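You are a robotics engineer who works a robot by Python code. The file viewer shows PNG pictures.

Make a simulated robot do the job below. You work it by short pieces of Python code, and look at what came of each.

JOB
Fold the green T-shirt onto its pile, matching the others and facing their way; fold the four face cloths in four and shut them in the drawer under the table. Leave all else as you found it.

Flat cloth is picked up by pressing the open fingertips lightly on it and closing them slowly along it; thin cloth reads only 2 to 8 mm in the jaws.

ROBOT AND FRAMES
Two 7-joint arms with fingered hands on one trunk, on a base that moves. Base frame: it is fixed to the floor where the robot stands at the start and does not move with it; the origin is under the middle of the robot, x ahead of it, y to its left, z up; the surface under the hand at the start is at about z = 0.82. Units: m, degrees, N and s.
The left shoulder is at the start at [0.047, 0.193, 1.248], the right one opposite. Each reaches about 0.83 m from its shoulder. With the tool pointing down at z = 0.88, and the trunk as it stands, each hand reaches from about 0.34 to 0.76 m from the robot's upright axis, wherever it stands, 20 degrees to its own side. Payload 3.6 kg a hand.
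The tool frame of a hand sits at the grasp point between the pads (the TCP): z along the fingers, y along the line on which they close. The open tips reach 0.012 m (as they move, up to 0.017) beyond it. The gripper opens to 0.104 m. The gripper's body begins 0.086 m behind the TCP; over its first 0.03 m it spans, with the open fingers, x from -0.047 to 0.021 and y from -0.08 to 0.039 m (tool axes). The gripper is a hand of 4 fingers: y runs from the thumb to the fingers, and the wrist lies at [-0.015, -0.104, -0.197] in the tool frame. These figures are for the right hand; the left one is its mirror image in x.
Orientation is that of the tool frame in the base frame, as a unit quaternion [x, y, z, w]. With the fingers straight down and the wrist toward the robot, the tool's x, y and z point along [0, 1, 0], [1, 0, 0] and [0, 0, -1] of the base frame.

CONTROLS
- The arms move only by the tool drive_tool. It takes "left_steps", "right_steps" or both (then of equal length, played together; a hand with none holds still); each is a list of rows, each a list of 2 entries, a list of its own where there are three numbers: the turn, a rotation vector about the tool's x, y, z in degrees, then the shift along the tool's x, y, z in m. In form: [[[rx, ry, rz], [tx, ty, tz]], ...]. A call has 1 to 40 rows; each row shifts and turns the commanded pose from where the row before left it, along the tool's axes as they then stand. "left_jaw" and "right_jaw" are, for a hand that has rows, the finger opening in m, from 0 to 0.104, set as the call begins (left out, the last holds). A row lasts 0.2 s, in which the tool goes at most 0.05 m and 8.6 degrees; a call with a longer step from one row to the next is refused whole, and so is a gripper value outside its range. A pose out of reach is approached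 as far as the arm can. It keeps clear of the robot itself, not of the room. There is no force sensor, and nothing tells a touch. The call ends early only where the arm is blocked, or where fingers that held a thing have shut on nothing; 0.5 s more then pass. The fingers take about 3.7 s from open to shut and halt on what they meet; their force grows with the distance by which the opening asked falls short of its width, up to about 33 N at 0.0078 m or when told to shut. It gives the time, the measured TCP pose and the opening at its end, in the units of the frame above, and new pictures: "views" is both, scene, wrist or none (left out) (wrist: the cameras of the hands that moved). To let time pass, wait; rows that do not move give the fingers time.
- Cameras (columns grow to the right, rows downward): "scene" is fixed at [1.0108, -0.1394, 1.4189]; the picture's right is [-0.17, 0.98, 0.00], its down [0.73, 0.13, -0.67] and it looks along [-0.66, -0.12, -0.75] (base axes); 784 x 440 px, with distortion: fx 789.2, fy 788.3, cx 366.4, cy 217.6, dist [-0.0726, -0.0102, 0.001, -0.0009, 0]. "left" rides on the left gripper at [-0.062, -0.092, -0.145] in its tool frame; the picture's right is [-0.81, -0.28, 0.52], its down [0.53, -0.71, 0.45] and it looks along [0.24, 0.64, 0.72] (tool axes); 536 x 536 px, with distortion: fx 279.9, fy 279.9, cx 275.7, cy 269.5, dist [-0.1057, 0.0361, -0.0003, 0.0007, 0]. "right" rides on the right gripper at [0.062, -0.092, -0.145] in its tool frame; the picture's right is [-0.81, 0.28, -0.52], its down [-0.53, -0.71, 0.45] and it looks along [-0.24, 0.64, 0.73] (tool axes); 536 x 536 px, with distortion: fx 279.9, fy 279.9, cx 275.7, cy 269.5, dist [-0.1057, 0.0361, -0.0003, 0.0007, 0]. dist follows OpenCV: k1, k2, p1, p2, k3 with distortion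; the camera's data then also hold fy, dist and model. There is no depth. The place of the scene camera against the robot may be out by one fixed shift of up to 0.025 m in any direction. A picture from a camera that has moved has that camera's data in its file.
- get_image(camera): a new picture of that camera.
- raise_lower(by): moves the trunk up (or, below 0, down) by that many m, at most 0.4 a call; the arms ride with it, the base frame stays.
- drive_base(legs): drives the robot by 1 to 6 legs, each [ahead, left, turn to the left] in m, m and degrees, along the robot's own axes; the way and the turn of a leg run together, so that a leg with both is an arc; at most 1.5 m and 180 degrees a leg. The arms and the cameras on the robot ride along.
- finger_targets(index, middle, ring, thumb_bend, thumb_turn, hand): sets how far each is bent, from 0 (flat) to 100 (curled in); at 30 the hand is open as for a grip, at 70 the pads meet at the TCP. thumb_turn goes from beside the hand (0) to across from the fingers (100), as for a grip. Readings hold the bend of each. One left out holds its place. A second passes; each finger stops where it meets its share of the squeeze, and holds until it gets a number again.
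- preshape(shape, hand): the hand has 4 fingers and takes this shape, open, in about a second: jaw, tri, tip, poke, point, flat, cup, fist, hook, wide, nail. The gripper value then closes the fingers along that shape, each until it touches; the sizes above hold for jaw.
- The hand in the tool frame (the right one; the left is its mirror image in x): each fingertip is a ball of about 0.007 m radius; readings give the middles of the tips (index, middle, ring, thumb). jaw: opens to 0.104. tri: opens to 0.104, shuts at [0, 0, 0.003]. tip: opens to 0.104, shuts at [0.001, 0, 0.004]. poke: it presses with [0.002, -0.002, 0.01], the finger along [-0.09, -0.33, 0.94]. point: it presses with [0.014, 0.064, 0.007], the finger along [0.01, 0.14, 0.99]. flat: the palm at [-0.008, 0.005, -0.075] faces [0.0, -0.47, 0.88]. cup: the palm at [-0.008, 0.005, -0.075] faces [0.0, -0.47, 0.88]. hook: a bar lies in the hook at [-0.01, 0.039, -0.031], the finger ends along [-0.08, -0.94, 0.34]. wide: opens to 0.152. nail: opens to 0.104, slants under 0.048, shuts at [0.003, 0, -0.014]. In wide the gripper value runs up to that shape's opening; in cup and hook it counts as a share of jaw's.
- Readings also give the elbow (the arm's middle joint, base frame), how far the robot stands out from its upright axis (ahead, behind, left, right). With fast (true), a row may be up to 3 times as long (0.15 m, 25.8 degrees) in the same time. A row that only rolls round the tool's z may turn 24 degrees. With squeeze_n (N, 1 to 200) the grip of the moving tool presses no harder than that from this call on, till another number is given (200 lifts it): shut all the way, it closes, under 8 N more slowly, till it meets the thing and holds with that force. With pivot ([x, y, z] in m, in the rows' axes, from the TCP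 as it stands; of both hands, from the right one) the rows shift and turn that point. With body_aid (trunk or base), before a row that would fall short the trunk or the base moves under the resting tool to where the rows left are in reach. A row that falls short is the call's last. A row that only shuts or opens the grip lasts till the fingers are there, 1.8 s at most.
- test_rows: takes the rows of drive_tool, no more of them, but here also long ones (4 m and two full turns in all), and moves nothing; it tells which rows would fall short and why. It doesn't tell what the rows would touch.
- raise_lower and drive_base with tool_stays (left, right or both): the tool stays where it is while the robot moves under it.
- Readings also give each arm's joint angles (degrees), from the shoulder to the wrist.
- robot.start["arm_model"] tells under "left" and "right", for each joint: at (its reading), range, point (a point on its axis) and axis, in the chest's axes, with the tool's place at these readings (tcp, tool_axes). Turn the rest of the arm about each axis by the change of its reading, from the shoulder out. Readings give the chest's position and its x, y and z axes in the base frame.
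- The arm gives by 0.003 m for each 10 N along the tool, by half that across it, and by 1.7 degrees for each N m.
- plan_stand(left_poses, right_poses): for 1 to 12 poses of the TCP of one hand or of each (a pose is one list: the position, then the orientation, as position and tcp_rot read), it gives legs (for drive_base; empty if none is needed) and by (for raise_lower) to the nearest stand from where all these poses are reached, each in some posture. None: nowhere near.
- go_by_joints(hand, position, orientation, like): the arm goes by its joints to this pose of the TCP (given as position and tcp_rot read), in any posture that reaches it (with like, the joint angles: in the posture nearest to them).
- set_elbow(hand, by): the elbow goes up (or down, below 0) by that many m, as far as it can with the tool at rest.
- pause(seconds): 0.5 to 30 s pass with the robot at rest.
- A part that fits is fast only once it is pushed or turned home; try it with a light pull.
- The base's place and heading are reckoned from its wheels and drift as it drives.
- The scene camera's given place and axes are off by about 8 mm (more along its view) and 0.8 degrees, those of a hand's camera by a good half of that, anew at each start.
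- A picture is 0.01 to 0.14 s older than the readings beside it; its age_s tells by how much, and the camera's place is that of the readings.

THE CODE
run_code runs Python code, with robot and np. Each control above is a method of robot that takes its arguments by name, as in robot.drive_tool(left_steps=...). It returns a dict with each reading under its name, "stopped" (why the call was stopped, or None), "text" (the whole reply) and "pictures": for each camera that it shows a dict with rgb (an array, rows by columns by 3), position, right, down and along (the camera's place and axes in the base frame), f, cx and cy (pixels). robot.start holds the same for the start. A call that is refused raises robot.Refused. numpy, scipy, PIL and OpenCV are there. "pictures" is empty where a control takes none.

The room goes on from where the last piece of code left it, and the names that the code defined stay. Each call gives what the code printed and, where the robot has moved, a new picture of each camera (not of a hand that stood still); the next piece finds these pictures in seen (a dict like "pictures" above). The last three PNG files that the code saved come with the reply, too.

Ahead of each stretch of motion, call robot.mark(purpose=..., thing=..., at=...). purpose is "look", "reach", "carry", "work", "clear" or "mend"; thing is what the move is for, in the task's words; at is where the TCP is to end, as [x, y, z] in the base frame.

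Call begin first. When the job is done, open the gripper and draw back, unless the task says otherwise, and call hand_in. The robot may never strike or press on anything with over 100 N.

Request:
begin()

```text
The code runs in /workdir/runs/start0.
time_s: 0.0
left_position: [0.4182, 0.0403, 0.9804]
left_tcp_rot: [0.706, 0.708, 0.001, -0.001]
left_gripper_width: 0.1036
left_shape: jaw
left_bend: [30.0, 30.0, 30.0, 30.0, 97.0]
left_fingertips: [[-0.0063, 0.0575, 0.0029], [0.0109, 0.059, 0.004], [0.0282, 0.0598, 0.0001], [0.0005, -0.0591, 0.0012]]
left_joint angles: [31.1, -13.9, -23.0, 129.8, -23.1, -108.5, 8.3]
left_elbow: [0.132, 0.107, 0.958]
right_position: [0.3994, -0.3928, 1.0402]
right_tcp_rot: [0.707, 0.707, 0.0, 0.001]
right_gripper_width: 0.1036
right_shape: jaw
right_bend: [30.0, 30.0, 30.0, 30.0, 97.0]
right_fingertips: [[0.0063, 0.0579, 0.0022], [-0.0104, 0.059, 0.0049], [-0.0278, 0.0596, 0.0], [-0.0004, -0.0584, 0.0019]]
right_joint angles: [-7.7, 71.1, 37.1, 125.4, 65.8, -72.1, 24.0]
right_elbow: [0.029, -0.493, 1.162]
trunk travel left (down, up): [-0.474, 0.063]
robot x, y, heading: [0.0003, 0.001, -0.1]
stands out: [0.49, 0.26, 0.26, 0.56]
chest position: [0.0287, -0.0, 1.2544]
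chest axes: [[0.9403, 0.0, -0.3404], [0.0, 1.0, 0.0], [0.3404, 0.0, 0.9403]]
at 0 s; pictures: scene, right, left
```

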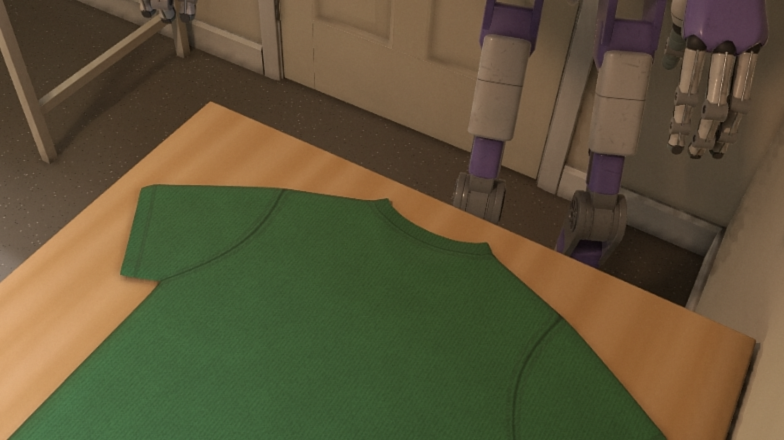

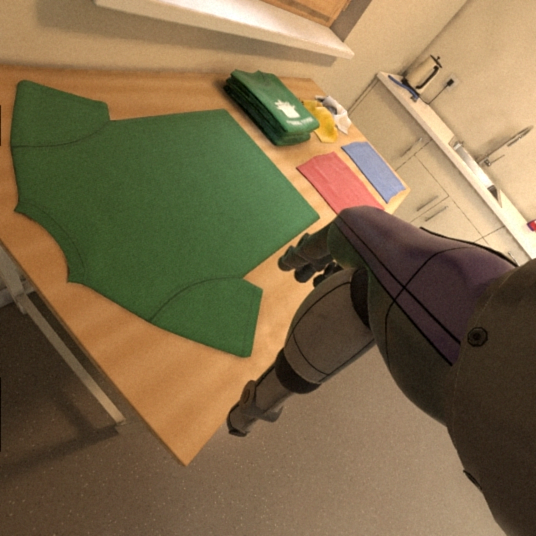

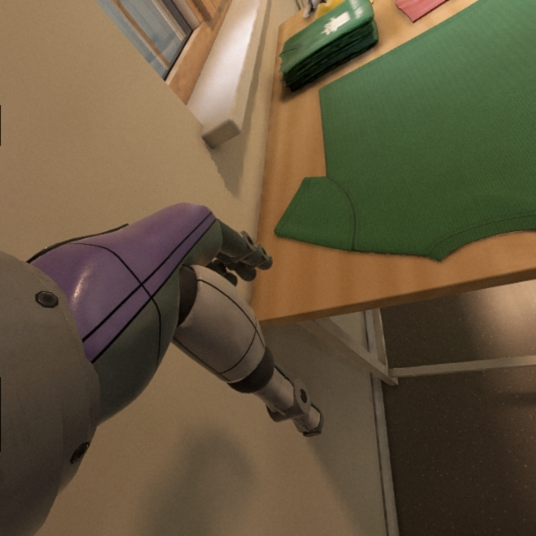

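```python
s=robot.start
print(s.keys())
print(s['text'])
print(s['arm_model'])
for k,p in s['pictures'].items():
    print(k,{a:(b if a!='rgb' else b.shape) for a,b in p.items()})
import os; print(os.listdir('.'))
print([a for a in dir(robot) if not a.startswith('_')])
```

```text
dict_keys(['stopped', 'text', 'time_s', 'left_position', 'left_tcp_rot', 'left_gripper_width', 'left_shape', 'left_bend', 'left_fingertips', 'left_joint angles', 'left_elbow', 'right_position', 'right_tcp_rot', 'right_gripper_width', 'right_shape', 'right_bend', 'right_fingertips', 'right_joint angles', 'right_elbow', 'trunk travel left (down, up)', 'robot x, y, heading', 'stands out', 'chest position', 'chest axes', 'pictures', 'arm_model'])
time_s: 0.0
left_position: [0.4182, 0.0403, 0.9804]
left_tcp_rot: [0.706, 0.708, 0.001, -0.001]
left_gripper_width: 0.1036
left_shape: jaw
left_bend: [30.0, 30.0, 30.0, 30.0, 97.0]
left_fingertips: [[-0.0063, 0.0575, 0.0029], [0.0109, 0.059, 0.004], [0.0282, 0.0598, 0.0001], [0.0005, -0.0591, 0.0012]]
left_joint angles: [31.1, -13.9, -23.0, 129.8, -23.1, -108.5, 8.3]
left_elbow: [0.132, 0.107, 0.958]
right_position: [0.3994, -0.3928, 1.0402]
right_tcp_rot: [0.707, 0.707, 0.0, 0.001]
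right_gripper_width: 0.1036
right_shape: jaw
right_bend: [30.0, 30.0, 30.0, 30.0, 97.0]
right_fingertips: [[0.0063, 0.0579, 0.0022], [-0.0104, 0.059, 0.0049], [-0.0278, 0.0596, 0.0], [-0.0004, -0.0584, 0.0019]]
right_joint angles: [-7.7, 71.1, 37.1, 125.4, 65.8, -72.1, 24.0]
right_elbow: [0.029, -0.493, 1.162]
trunk travel left (down, up): [-0.474, 0.063]
robot x, y, heading: [0.0003, 0.001, -0.1]
stands out: [0.49, 0.26, 0.26, 0.56]
chest position: [0.0287, -0.0, 1.2544]
chest axes: [[0.9403, 0.0, -0.3404], [0.0, 1.0, 0.0], [0.3404, 0.0, 0.9403]]
{'left': {'at': [31.12, -13.88, -23.0, 129.82, -23.05, -108.52, 8.26], 'range': [[-66.0, 170.0], [-23.0, 147.0], [-147.0, 147.0], [2.0, 144.0], [-164.0, 164.0], [-115.0, 115.0], [-172.0, 172.0]], 'point': [[0.02, 0.1246, 0.0], [0.02, 0.1926, 0.0], [0.067, 0.1701, -0.0778], [0.1981, 0.1067, -0.2431], [0.2459, 0.0815, -0.1629], [0.2942, 0.0546, 0.0249], [0.3403, 0.0547, -0.0051]], 'axis': [[0.0, -1.0, 0.0], [0.8561, 0.0, 0.5168], [-0.5018, 0.2399, 0.8311], [-0.4486, -0.8936, -0.0129], [-0.2468, 0.1377, -0.9592], [-0.0765, -0.9895, -0.1224], [-0.8377, -0.0028, 0.5462]], 'slides': [False, False, False, False, False, False, False], 'tcp': [0.4596, 0.0402, -0.125], 'tool_axes': [[-0.002, 1.0, 0.002], [0.9403, 0.0012, 0.3403], [0.3403, 0.0026, -0.9403]]}, 'right': {'at': [-7.67, 71.05, 37.12, 125.39, 65.78, -72.14, 24.02], 'range': [[-66.0, 170.0], [-23.0, 147.0], [-147.0, 147.0], [2.0, 144.0], [-164.0, 164.0], [-115.0, 115.0], [-172.0, 172.0]], 'point': [[0.02, -0.1246, 0.0], [0.02, -0.1926, 0.0], [0.0159, -0.2811, -0.0301], [0.0317, -0.4934, -0.087], [0.1128, -0.4835, -0.0352], [0.256, -0.4075, 0.0746], [0.3021, -0.4075, 0.0446]], 'axis': [[0.0, -1.0, 0.0], [-0.9911, 0.0, 0.1335], [-0.0433, -0.9458, -0.3218], [-0.4974, -0.2589, 0.828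], [0.7314, 0.3881, 0.5607], [0.2213, -0.9129, 0.3431], [0.8382, -0.0017, -0.5453]], 'slides': [False, False, False, False, False, False, False], 'tcp': [0.4215, -0.3929, -0.0752], 'tool_axes': [[0.0007, 1.0, -0.0021], [0.94, 0.0001, 0.3413], [0.3413, -0.0022, -0.94]]}}
scene {'position': array([ 1.0108, -0.1394,  1.4189]), 'right': array([-0.1741,  0.9847,  0.    ]), 'down': array([ 0.7342,  0.1298, -0.6664]), 'along': array([-0.6562, -0.116 , -0.7456]), 'f': 789.2, 'cx': 366.4, 'cy': 217.6, 'fy': 788.3, 'dist': array([-0.0726, -0.0102,  0.001 , -0.0009,  0.    ]), 'model': 'radial', 'age_s': 0.113, 'rgb': (440, 784, 3)}
right {'position': array([ 0.3084, -0.3305,  1.1852]), 'right': array([ 0.2757, -0.8088,  0.5194]), 'down': array([-0.7125, -0.5346, -0.4544]), 'along': array([ 0.6452, -0.2449, -0.7237]), 'f': 279.9, 'cx': 275.7, 'cy': 269.5, 'fy': 279.9, 'dist': array([-0.1057,  0.0361, -0.0003,  0.0007,  0.    ]), 'model': 'radial', 'age_s': 0.126, 'rgb': (536, 536, 3)}
left {'position': array([ 0.3272, -0.0227,  1.1255]), 'right': array([-0.2736, -0.8099, -0.519 ]), 'down': array([-0.7148,  0.5322, -0.4537]), 'along': array([ 0.6436,  0.2468, -0.7244]), 'f': 279.9, 'cx': 275.7, 'cy': 269.5, 'fy': 279.9, 'dist': array([-0.1057,  0.0361, -0.0003,  0.0007,  0.    ]), 'model': 'radial', 'age_s': 0.124, 'rgb': (536, 536, 3)}
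['now.json', '.link', '.new', '.mark', '.shown', 'printed.txt', 'pics']
['Refused', 'start']
at 0 s; pictures: none, as the robot has not moved
```

```python
import cv2
from PIL import Image
from scipy.spatial.transform import Rotation as Rot
np.set_printoptions(precision=4,suppress=True,linewidth=160)
def camK(p):
    return np.array([[p['f'],0,p['cx']],[0,p.get('fy',p['f']),p['cy']],[0,0,1.]]), np.array(p['dist'],float)
def camR(p):
    return np.array([p['right'],p['down'],p['along']],float)
def ray(p,uv):
    K,d=camK(p)
    uv=np.array(uv,float).reshape(-1,1,2)
    n=cv2.undistortPointsIter(uv,K,d,None,None,(3,100,1e-9)).reshape(-1,2)
    v=np.c_[n,np.ones(len(n))]@camR(p)
    return v/np.linalg.norm(v,axis=1,keepdims=True)
def onz(p,uv,z=0.82):
    v=ray(p,uv); o=np.array(p['position'])
    t=(z-o[2])/v[:,2]
    r=o+v*t[:,None]
    return r if len(r)>1 else r[0]
def proj(p,P):
    P=np.array(P,float).reshape(-1,3)
    c=(P-np.array(p['position']))@camR(p).T
    K,d=camK(p)
    z=c[:,2]; zz=np.where(z>1e-3,z,1e-3)
    x=c[:,0]/zz;y=c[:,1]/zz; r2=x*x+y*y
    f=1+d[0]*r2+d[1]*r2*r2+d[4]*r2**3
    xd=x*f+2*d[2]*x*y+d[3]*(r2+2*x*x); yd=y*f+d[2]*(r2+2*y*y)+2*d[3]*x*y
    uv=np.c_[K[0,0]*xd+K[0,2],K[1,1]*yd+K[1,2]]
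    lim=0.6 if p['f']>500 else 3.0
    uv[(z<1e-3)|(r2>lim)]=-1000
    return uv
def tri(obs):
    A=np.zeros((3,3));b=np.zeros(3);L=[]
    for p,uv in obs:
        v=ray(p,uv)[0];o=np.array(p['position']);M=np.eye(3)-np.outer(v,v);A+=M;b+=M@o;L.append((M,o))
    X=np.linalg.solve(A,b)
    return X,[round(float(np.linalg.norm(M@(X-o))),4) for M,o in L]
def ortho(p,xr,yr,z=0.82,res=0.002,grid=0.1):
    # up = +x, left = +y
    xs=np.arange(xr[1],xr[0],-res); ys=np.arange(yr[1],yr[0],-res)
    X,Y=np.meshgrid(xs,ys,indexing='ij')
    uv=proj(p,np.c_[X.ravel(),Y.ravel(),np.full(X.size,z)]).astype(np.float32)
    im=cv2.remap(p['rgb'],uv[:,0].reshape(X.shape),uv[:,1].reshape(X.shape),cv2.INTER_CUBIC)
    im=np.ascontiguousarray(im)
    if grid:
        ov=im.copy()
        for x in np.arange(np.ceil(xr[0]/grid)*grid,xr[1],grid):
            r=int(round((xr[1]-x)/res)); cv2.line(ov,(0,r),(im.shape[1],r),(255,255,255),1); cv2.putText(im,'%.2f'%x,(2,r-2),0,0.4,(0,255,255),1);cv2.putText(ov,'%.2f'%x,(2,r-2),0,0.4,(0,255,255),1)
        for y in np.arange(np.ceil(yr[0]/grid)*grid,yr[1],grid):
            c=int(round((yr[1]-y)/res)); cv2.line(ov,(c,0),(c,im.shape[0]),(255,255,255),1); cv2.putText(im,'%.2f'%y,(c+2,12),0,0.4,(0,255,255),1);cv2.putText(ov,'%.2f'%y,(c+2,12),0,0.4,(0,255,255),1)
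        im=cv2.addWeighted(im,0.75,ov,0.25,0)
    return im
def save(im,n): Image.fromarray(np.ascontiguousarray(im)).save(n+'.png')
def crop(p,x0,y0,x1,y1,k=4,ticks=20):
    im=cv2.resize(p['rgb'][y0:y1,x0:x1],None,fx=k,fy=k,interpolation=cv2.INTER_CUBIC)
    if ticks:
        for x in range((x0+ticks-1)//ticks*ticks,x1,ticks):
            c=int((x-x0+.5)*k); cv2.line(im,(c,0),(c,8),(0,255,255),1); cv2.putText(im,str(x),(c+2,18),0,0.4,(0,255,255),1)
        for y in range((y0+ticks-1)//ticks*ticks,y1,ticks):
            c=int((y-y0+.5)*k); cv2.line(im,(0,c),(8,c),(0,255,255),1); cv2.putText(im,str(y),(10,c+4),0,0.4,(0,255,255),1)
    return im
P0=s['pictures']
save(np.hstack([ortho(P0[k],(0.2,2.4),(-0.9,0.6),res=0.003) for k in ['left','right','scene']]),'o')
save(crop(P0['right'],200,50,430,240,5),'a')
save(crop(P0['left'],250,0,480,130,5),'b')
```

```text
at 0 s; pictures: o.png, a.png, b.png
```

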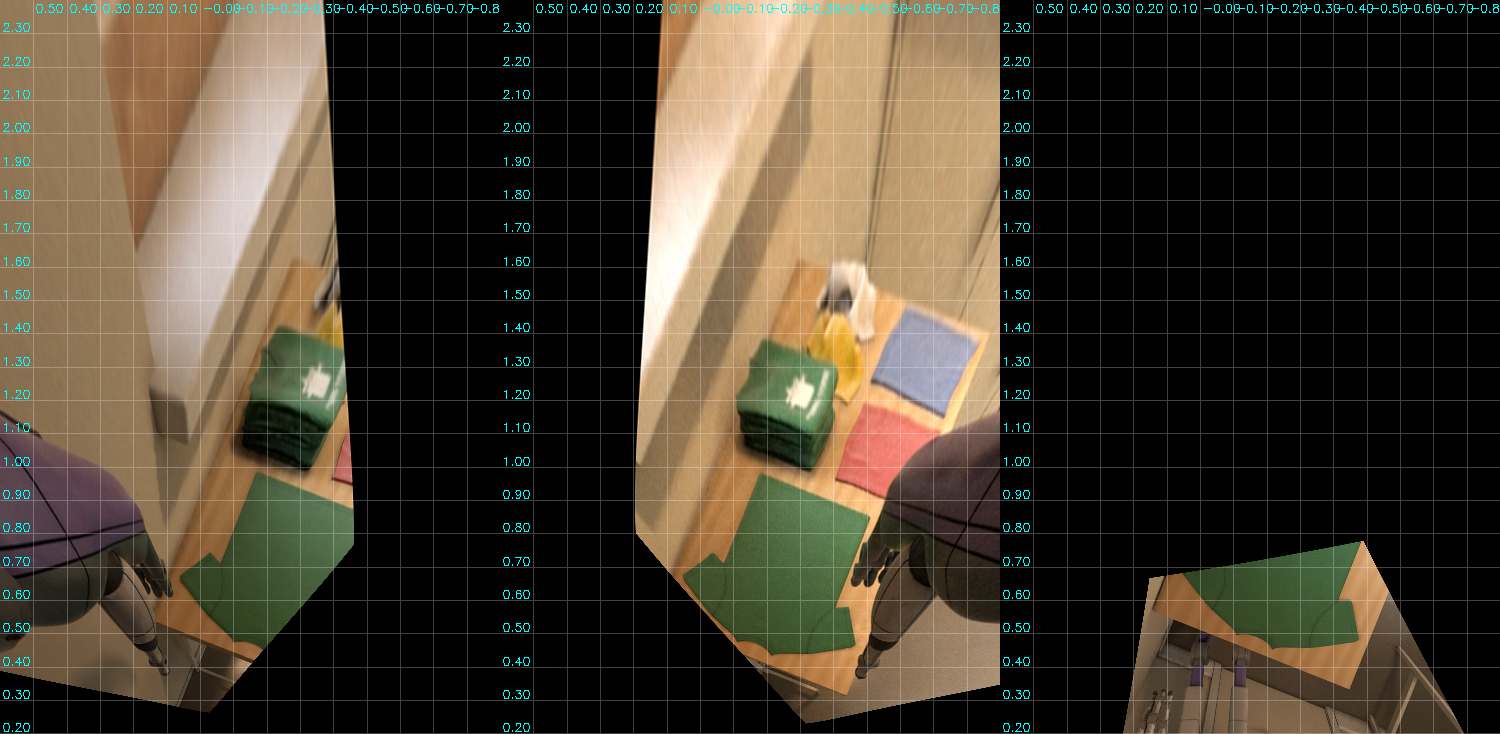

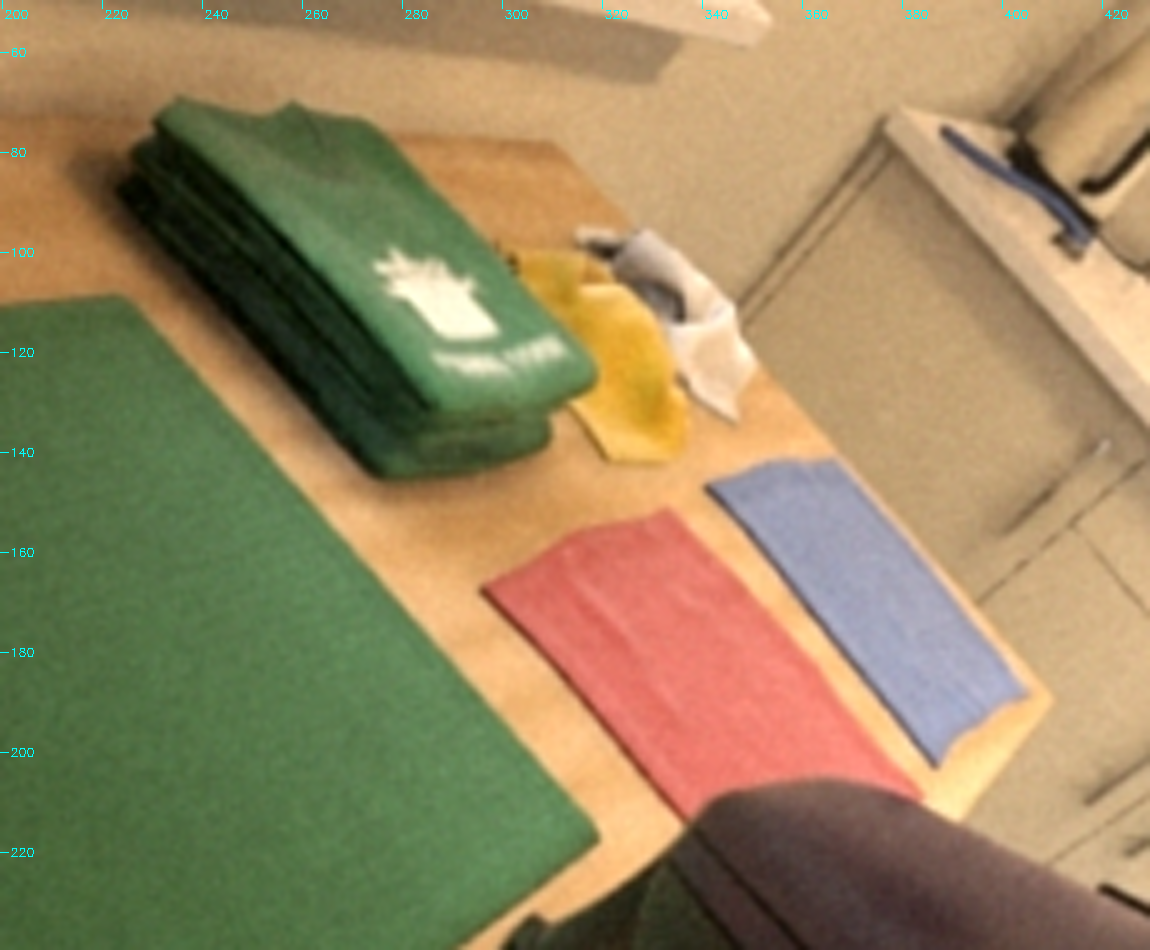

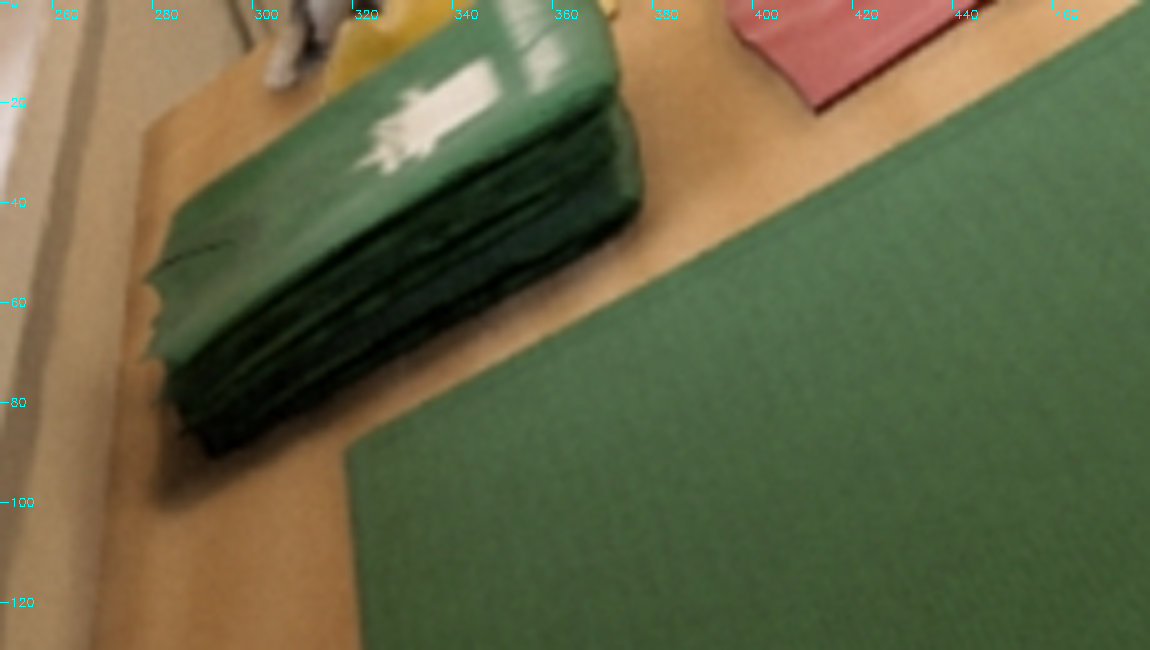

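```python
save(crop(P0['right'],0,60,330,480,3),'a')
save(crop(P0['left'],240,0,536,400,3),'b')
save(crop(P0['scene'],0,0,784,440,2,40),'c')
```

```text
at 0 s; pictures: a.png, b.png, c.png
```

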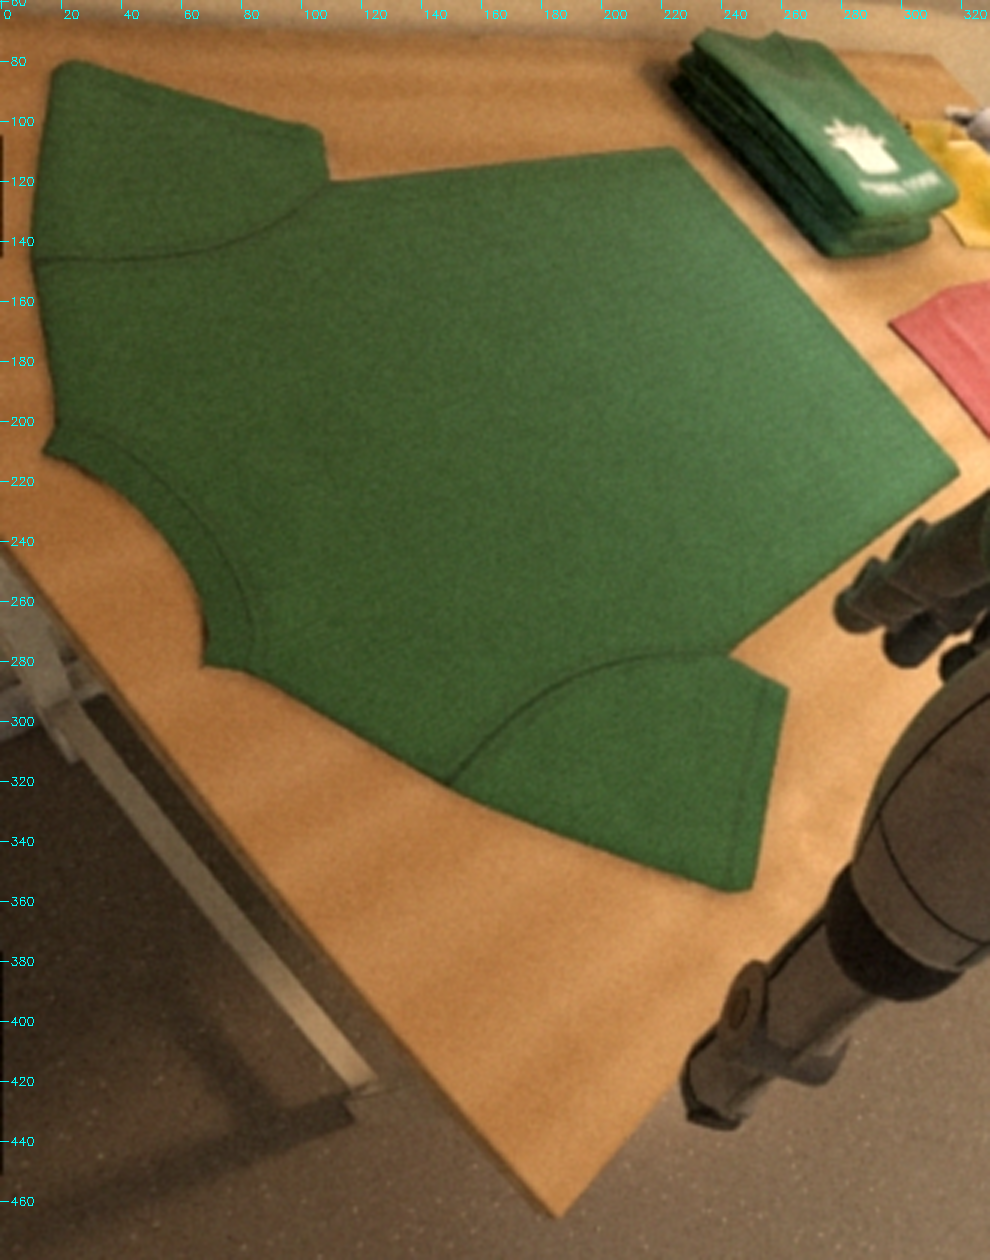

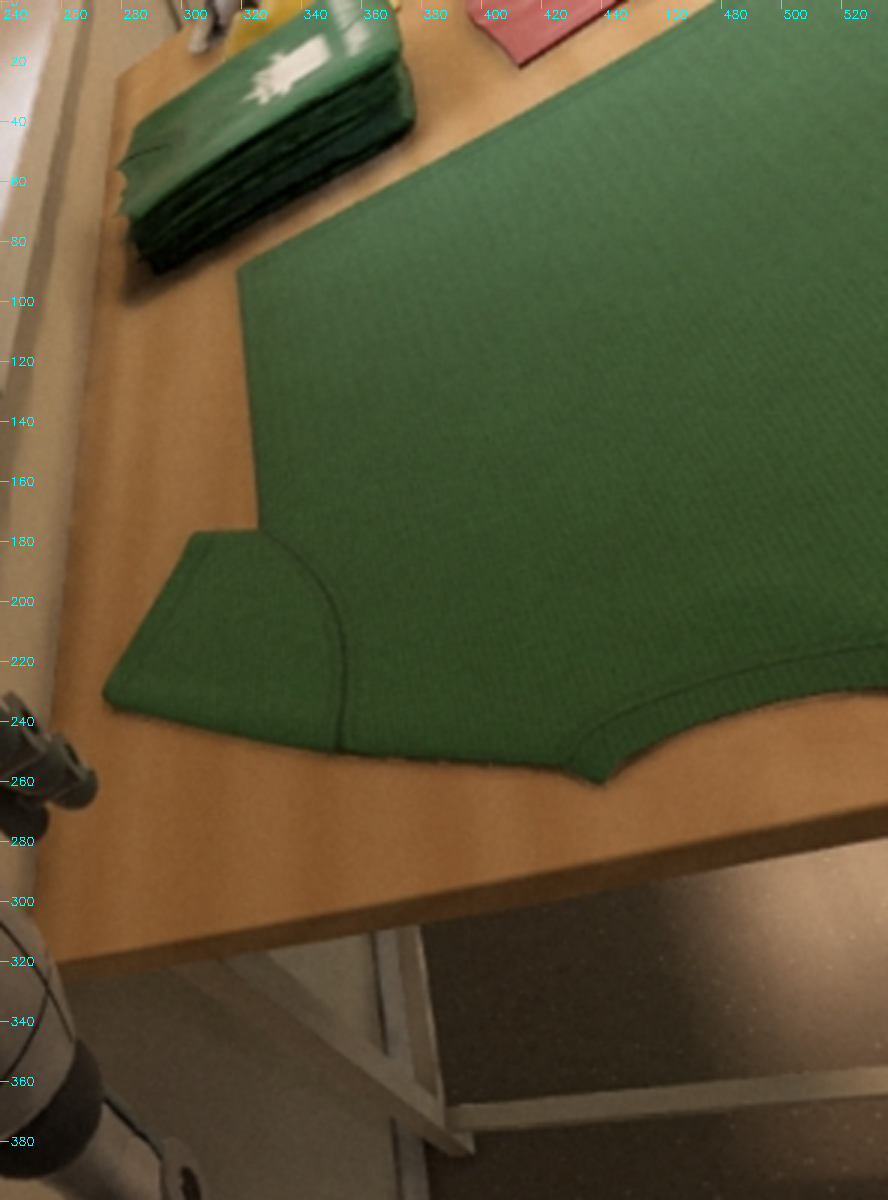

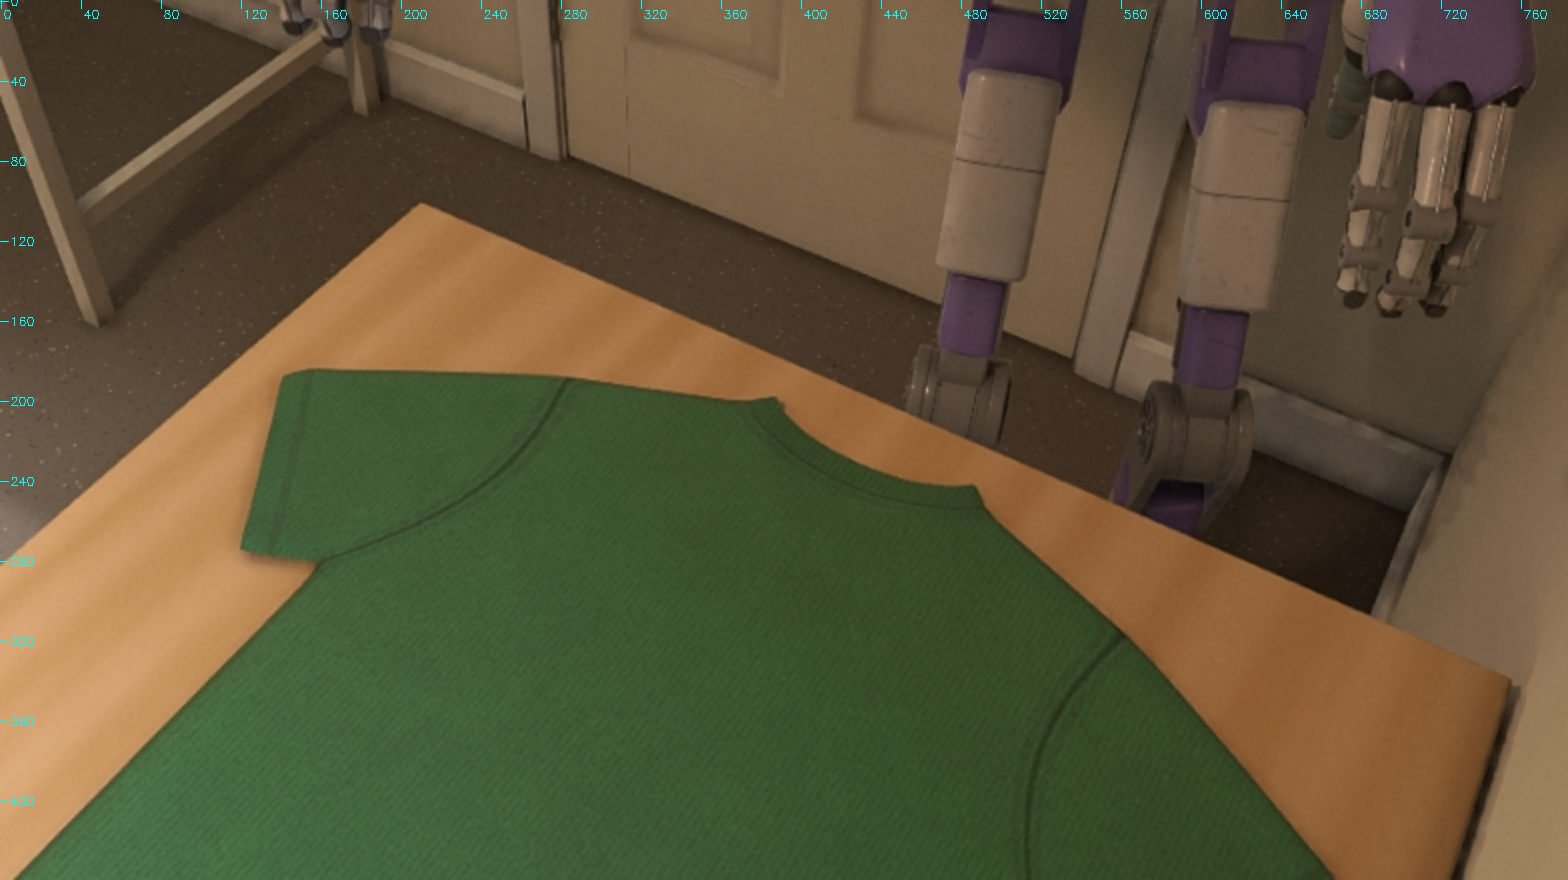

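```python
R_,L_,S_=P0['right'],P0['left'],P0['scene']
def c3(x,y,x0,y0,k): return (x0+x/k-.5,y0+y/k-.5)
r=lambda x,y:c3(x,y,0,60,3); l=lambda x,y:c3(x,y,240,0,3); sc=lambda x,y:c3(x,y,0,0,2)
pts={'hemL':(r(677,148),l(237,269),None),'pitL':(r(329,181),l(259,529),None),'seamL':(r(33,262),l(340,752),sc(1126,634)),
'colL':(r(42,453),l(604,785),sc(976,486)),'colR':(r(201,667),None,sc(777,397)),'seamR':(r(446,786),None,sc(571,378)),'pitR':(r(729,655),None,sc(321,563)),
'slvR_low':(r(790,688),None,sc(241,549)),'slvR_up':(r(752,888),None,sc(283,376)),'tabR':(r(559,1219),None,sc(422,203)),'hemR':(r(962,473),None,None),
'slvL_low':(r(320,128),l(193,534),None),'slvL_up':(r(54,66),l(103,694),None),'tabL':(None,None,sc(1511,680)),
'redc':(r(888,324),l(520,68),None),'tabfarL':(r(935,56),l(117,80),None)}
for k,(a,b,c) in pts.items():
    o=[(p,u) for p,u in zip((R_,L_,S_),(a,b,c)) if u is not None]
    print(k,[onz(p,u)[:2] for p,u in o], tri(o) if len(o)>1 else '', tri(o[:2])[0] if len(o)>2 else '')
print(onz(R_,(200+1053/5,50+700/5)))
```

```text
hemL [array([ 0.9832, -0.1814]), array([ 0.9846, -0.1686])] (array([ 1.0118, -0.175 ,  0.8059]), [0.0013, 0.0013]) 
pitL [array([ 0.7108, -0.0685]), array([ 0.7117, -0.0599])] (array([ 0.7226, -0.0611,  0.8104]), [0.0008, 0.0008]) 
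seamL [array([ 0.5537, -0.036 ]), array([ 0.5525, -0.0282]), array([ 0.5725, -0.0336])] (array([ 0.5619, -0.0289,  0.8076]), [0.0023, 0.0005, 0.0027]) [ 0.5599 -0.0284  0.8104]
colL [array([ 0.4767, -0.1091]), array([ 0.4755, -0.1011]), array([ 0.4954, -0.1085])] (array([ 0.4825, -0.1048,  0.8072]), [0.003, 0.0007, 0.0033]) [ 0.4805 -0.1036  0.8106]
colR [array([ 0.433 , -0.2139]), array([ 0.4528, -0.2152])] (array([ 0.4385, -0.2134,  0.8067]), [0.0038, 0.0038]) 
seamR [array([ 0.4403, -0.3196]), array([ 0.4581, -0.3242])] (array([ 0.4459, -0.3235,  0.8078]), [0.0045, 0.0045]) 
pitR [array([ 0.5786, -0.4058]), array([ 0.5979, -0.4123])] (array([ 0.5896, -0.413 ,  0.8076]), [0.0046, 0.0046]) 
slvR_low [array([ 0.5818, -0.4452]), array([ 0.5967, -0.4535])] (array([ 0.5909, -0.4531,  0.8106]), [0.0048, 0.0048]) 
slvR_up [array([ 0.4678, -0.4651]), array([ 0.483 , -0.4753])] (array([ 0.4744, -0.4752,  0.8088]), [0.0057, 0.0057]) 
tabR [array([ 0.3149, -0.4387]), array([ 0.3339, -0.4457])] (array([ 0.3161, -0.4486,  0.8037]), [0.005, 0.005]) 
hemR [array([ 0.8499, -0.5104])]  
slvL_low [array([ 0.7454, -0.0367]), array([ 0.7436, -0.0288])] (array([ 0.7567, -0.029 ,  0.8104]), [0.0001, 0.0001]) 
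slvL_up [array([0.6634, 0.0513]), array([0.6727, 0.0602])] (array([0.6739, 0.0605, 0.8143]), [0.0036, 0.0036]) 
tabL [array([0.5687, 0.1424])]  
redc [array([ 0.9621, -0.4047]), array([ 0.9645, -0.3941])] (array([ 0.9858, -0.4071,  0.8083]), [0.0014, 0.0014]) 
tabfarL [array([ 1.6284, -0.2964]), array([ 1.619 , -0.2756])] (array([ 1.7132, -0.2942,  0.7971]), [0.0006, 0.0006]) 
[ 1.3962 -0.8687  0.82  ]
at 0 s; pictures: none, as the robot has not moved
```

```python
TH=np.radians(-22.3); U=np.array([np.cos(TH),np.sin(TH),0]); V=np.array([-np.sin(TH),np.cos(TH),0]); Z=np.array([0,0,1.])
O=np.array([0.316,-0.444,0])
def T2B(u,v,z): return O+u*U+v*V+z*Z
def B2T(P):
    P=np.array(P,float); d=P-O
    return np.stack([d@U,d@V,P[...,2]],-1)
def orthoT(p,ur,vr,z=0.81,res=0.002,grid=0.1,gain=1.0):
    us=np.arange(ur[1],ur[0],-res); vs=np.arange(vr[1],vr[0],-res)
    X,Y=np.meshgrid(us,vs,indexing='ij')
    P=O+X.ravel()[:,None]*U+Y.ravel()[:,None]*V+z*Z
    uv=proj(p,P).astype(np.float32)
    im=np.ascontiguousarray(cv2.remap(p['rgb'],uv[:,0].reshape(X.shape),uv[:,1].reshape(X.shape),cv2.INTER_CUBIC))
    if gain!=1: im=np.clip(im*gain,0,255).astype(np.uint8)
    if grid:
        ov=im.copy(); tx=[]
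        for x in np.arange(np.ceil(ur[0]/grid)*grid,ur[1],grid):
            r=int(round((ur[1]-x)/res)); cv2.line(ov,(0,r),(im.shape[1],r),(255,255,255),1); tx.append(('%.2f'%x,(2,r-2)))
        for y in np.arange(np.ceil(vr[0]/grid)*grid,vr[1],grid):
            c=int(round((vr[1]-y)/res)); cv2.line(ov,(c,0),(c,im.shape[0]),(255,255,255),1); tx.append(('%.2f'%y,(c+2,12)))
        im=cv2.addWeighted(im,0.75,ov,0.25,0)
        for t,xy in tx: cv2.putText(im,t,xy,0,0.4,(0,255,255),1)
    return im
save(np.hstack([orthoT(P0[k],(-0.1,1.4),(-0.1,0.8),z=0.809,res=0.0015) for k in ['left','right','scene']]),'o')
for k,(a,b,c) in pts.items():
    o=[(p,u) for p,u in zip((R_,L_,S_),(a,b,c)) if u is not None]
    print(k,[B2T(onz(p,u,0.809))[:2] for p,u in o])
a5=lambda x,y:c3(x,y,200,50,5); b5=lambda x,y:c3(x,y,250,0,5)
for k,(a,b) in {'pile top near wall':(a5(160,120),b5(175,368)),'collar near':(a5(180,97),b5(145,355)),'collar far':(a5(293,101),b5(147,277)),'far sh':(a5(372,121),b5(178,210)),'print bl':(a5(452,338),b5(497,97)),'print br':(a5(497,333),b5(490,60)),'bot wall':(a5(118,190),b5(210,457)),'bot front':(a5(380,477),b5(640,205)),'top front':(a5(432,412),b5(617,85))}.items():
    X,e=tri([(R_,a),(L_,b)]); print(k,B2T(X),e)
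print(B2T([0,0,0]))
```

```text
hemL [array([0.5347, 0.508 ]), array([0.538 , 0.5126])]
pitL [array([0.2311, 0.5091]), array([0.2337, 0.5095])]
seamL [array([0.0686, 0.4787]), array([0.0687, 0.4773]), array([0.0734, 0.4758])]
colL [array([0.0238, 0.3789]), array([0.0235, 0.3772]), array([0.0297, 0.3754])]
colR [array([0.0231, 0.262 ]), array([0.0308, 0.2584])]
seamR [array([0.0713, 0.1641]), array([0.0779, 0.1578])]
pitR [array([0.2369, 0.136 ]), array([0.2436, 0.1288])]
slvR_low [array([0.2553, 0.0997]), array([0.2585, 0.0895])]
slvR_up [array([0.1544, 0.0362]), array([0.1598, 0.025 ])]
tabR [array([-0.0016,  0.0016]), array([ 0.0078, -0.0047])]
hemR [array([0.5363, 0.1423])]
slvL_low [array([0.2515, 0.553 ]), array([0.252 , 0.5519])]
slvL_up [array([0.139 , 0.6048]), array([0.1491, 0.6093])]
tabL [array([0.0018, 0.6401])]
redc [array([0.6019, 0.287 ]), array([0.6074, 0.2886])]
tabfarL [array([1.1947, 0.6506]), array([1.1881, 0.6595])]
pile top near wall [0.5945 0.5781 0.8576] [0.0015, 0.0015]
collar near [0.6262 0.596  0.8591] [0.0016, 0.0016]
collar far [0.7337 0.6023 0.8574] [0.0012, 0.0012]
far sh [0.7899 0.5827 0.8615] [0.0009, 0.0009]
print bl [0.6667 0.4065 0.8616] [0.0011, 0.0011]
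print br [0.7128 0.4054 0.8623] [0.0009, 0.0009]
bot wall [0.5945 0.5841 0.8116] [0.001, 0.001]
bot front [0.5883 0.3632 0.8184] [0.0017, 0.0017]
top front [0.5886 0.3603 0.8648] [0.0023, 0.0023]
[-0.4608  0.2909  0.    ]
at 0 s; pictures: o.png
```

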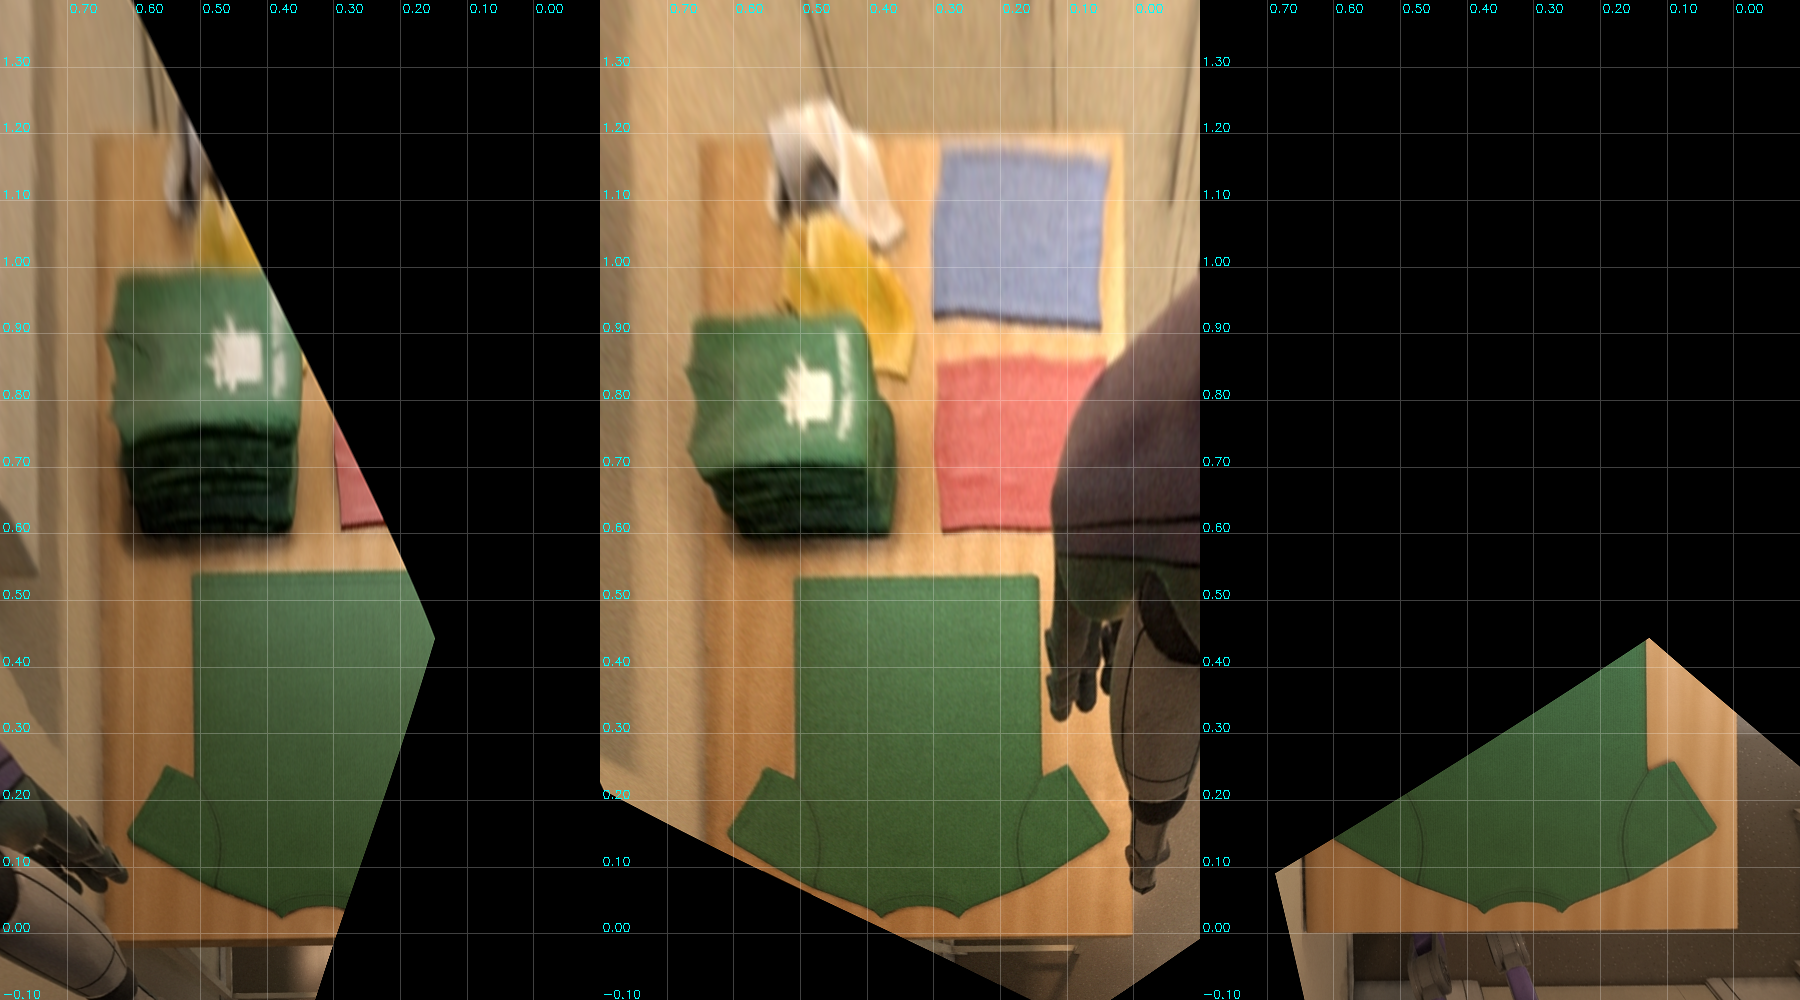

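```python
save(np.hstack([orthoT(P0[k],(-1.4,2.6),(-1.8,0.9),z=0.0,res=0.005,grid=0.2,gain=1.3) for k in ['left','right','scene']]),'o')
for n,uv in {'rackleg1':(98,326),'rackleg2':(368,115),'door l':(560,162),'door r':(1078,372),'corner':(1440,515)}.items():
    print(n,B2T(onz(S_,sc(*uv),0)))
print(B2T(S_['position']))
save(crop(P0['right'],330,0,536,290,4),'a')
```

```text
rackleg1 [-0.2648 -0.9358  0.    ]
rackleg2 [-0.7958 -0.9353  0.    ]
door l [-0.8572 -0.6253  0.    ]
door r [-0.8673  0.1749  0.    ]
corner [-0.883   0.6335  0.    ]
[0.5273 0.5455 1.4189]
at 0 s; pictures: o.png, a.png
```

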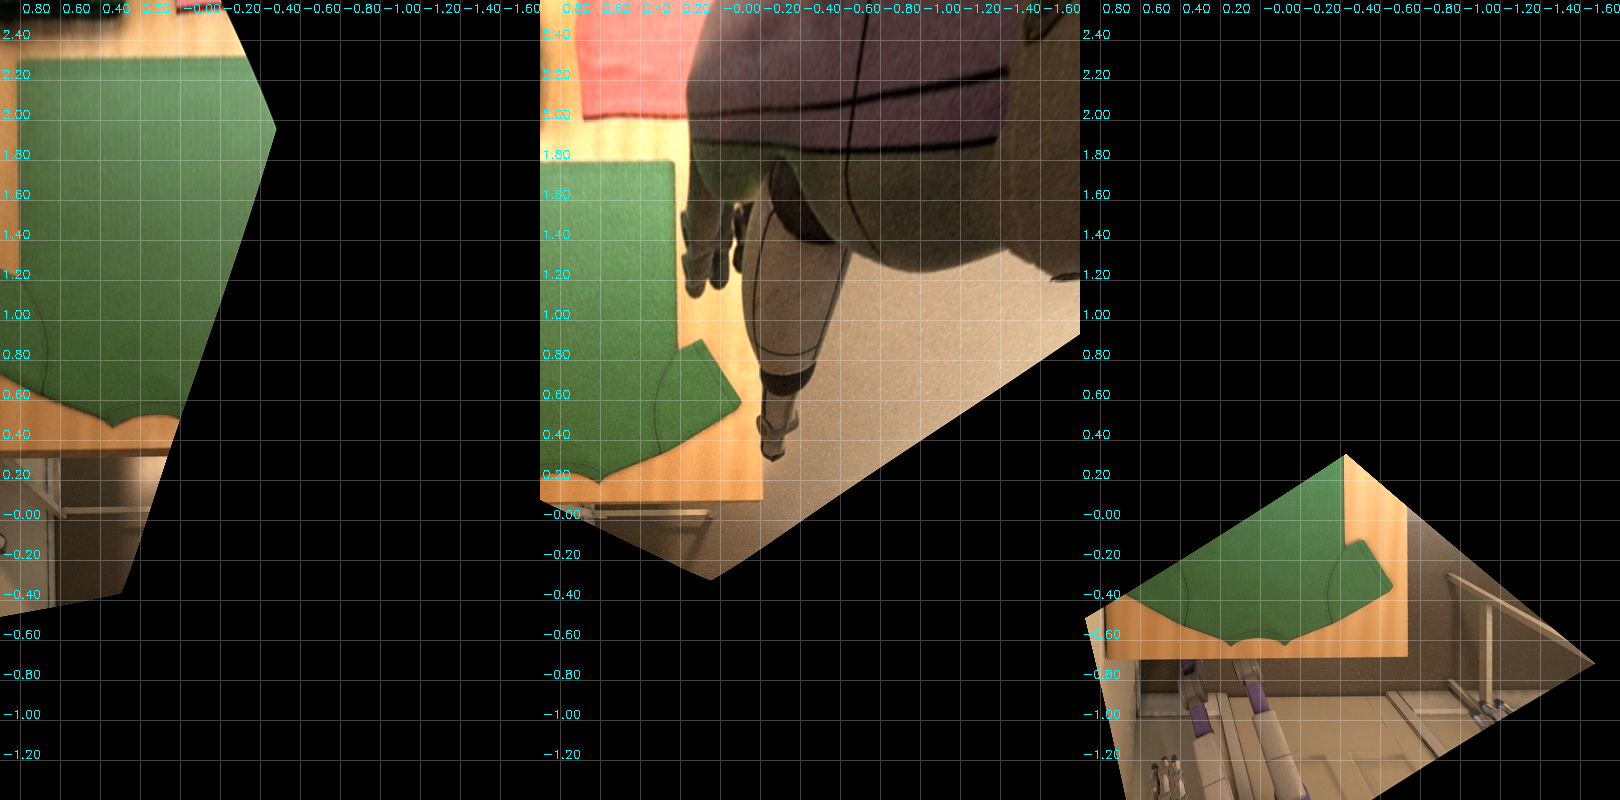

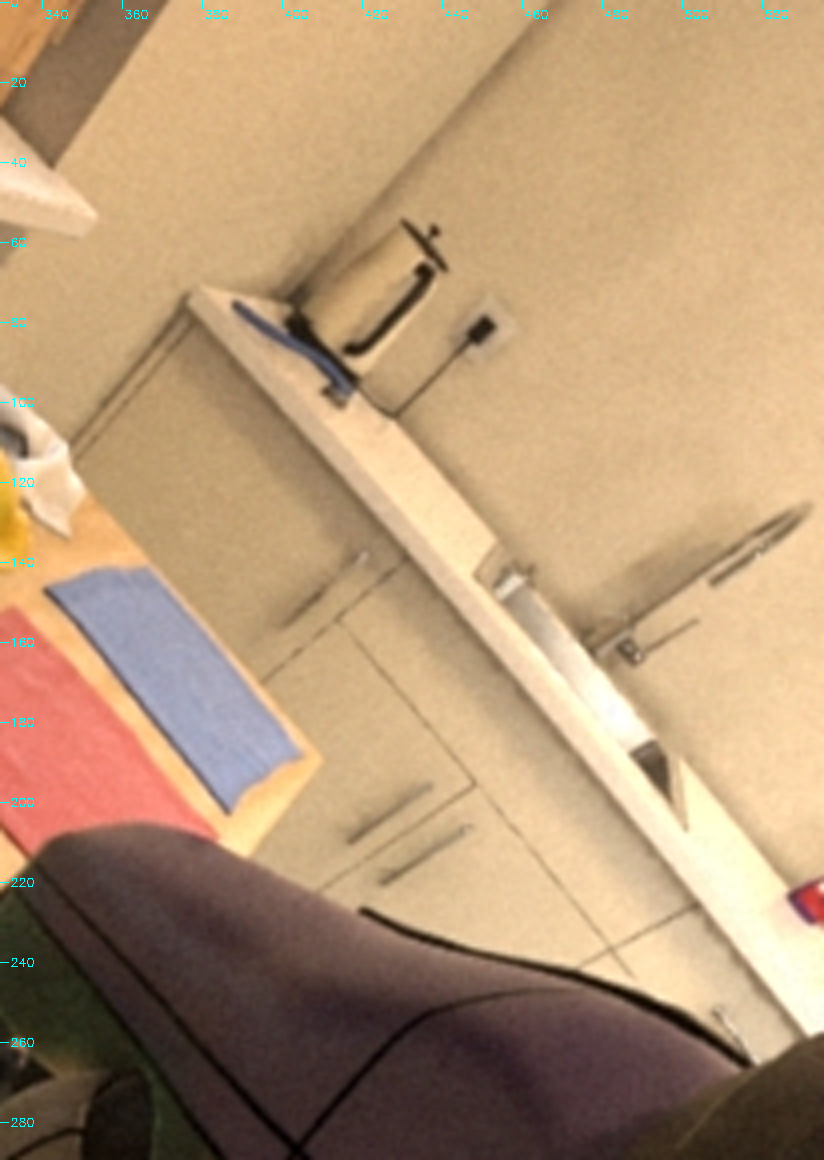

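```python
save(crop(P0['right'],60,0,380,110,4),'a')
save(crop(P0['left'],130,0,300,200,5),'b')
```

```text
at 0 s; pictures: a.png, b.png
```

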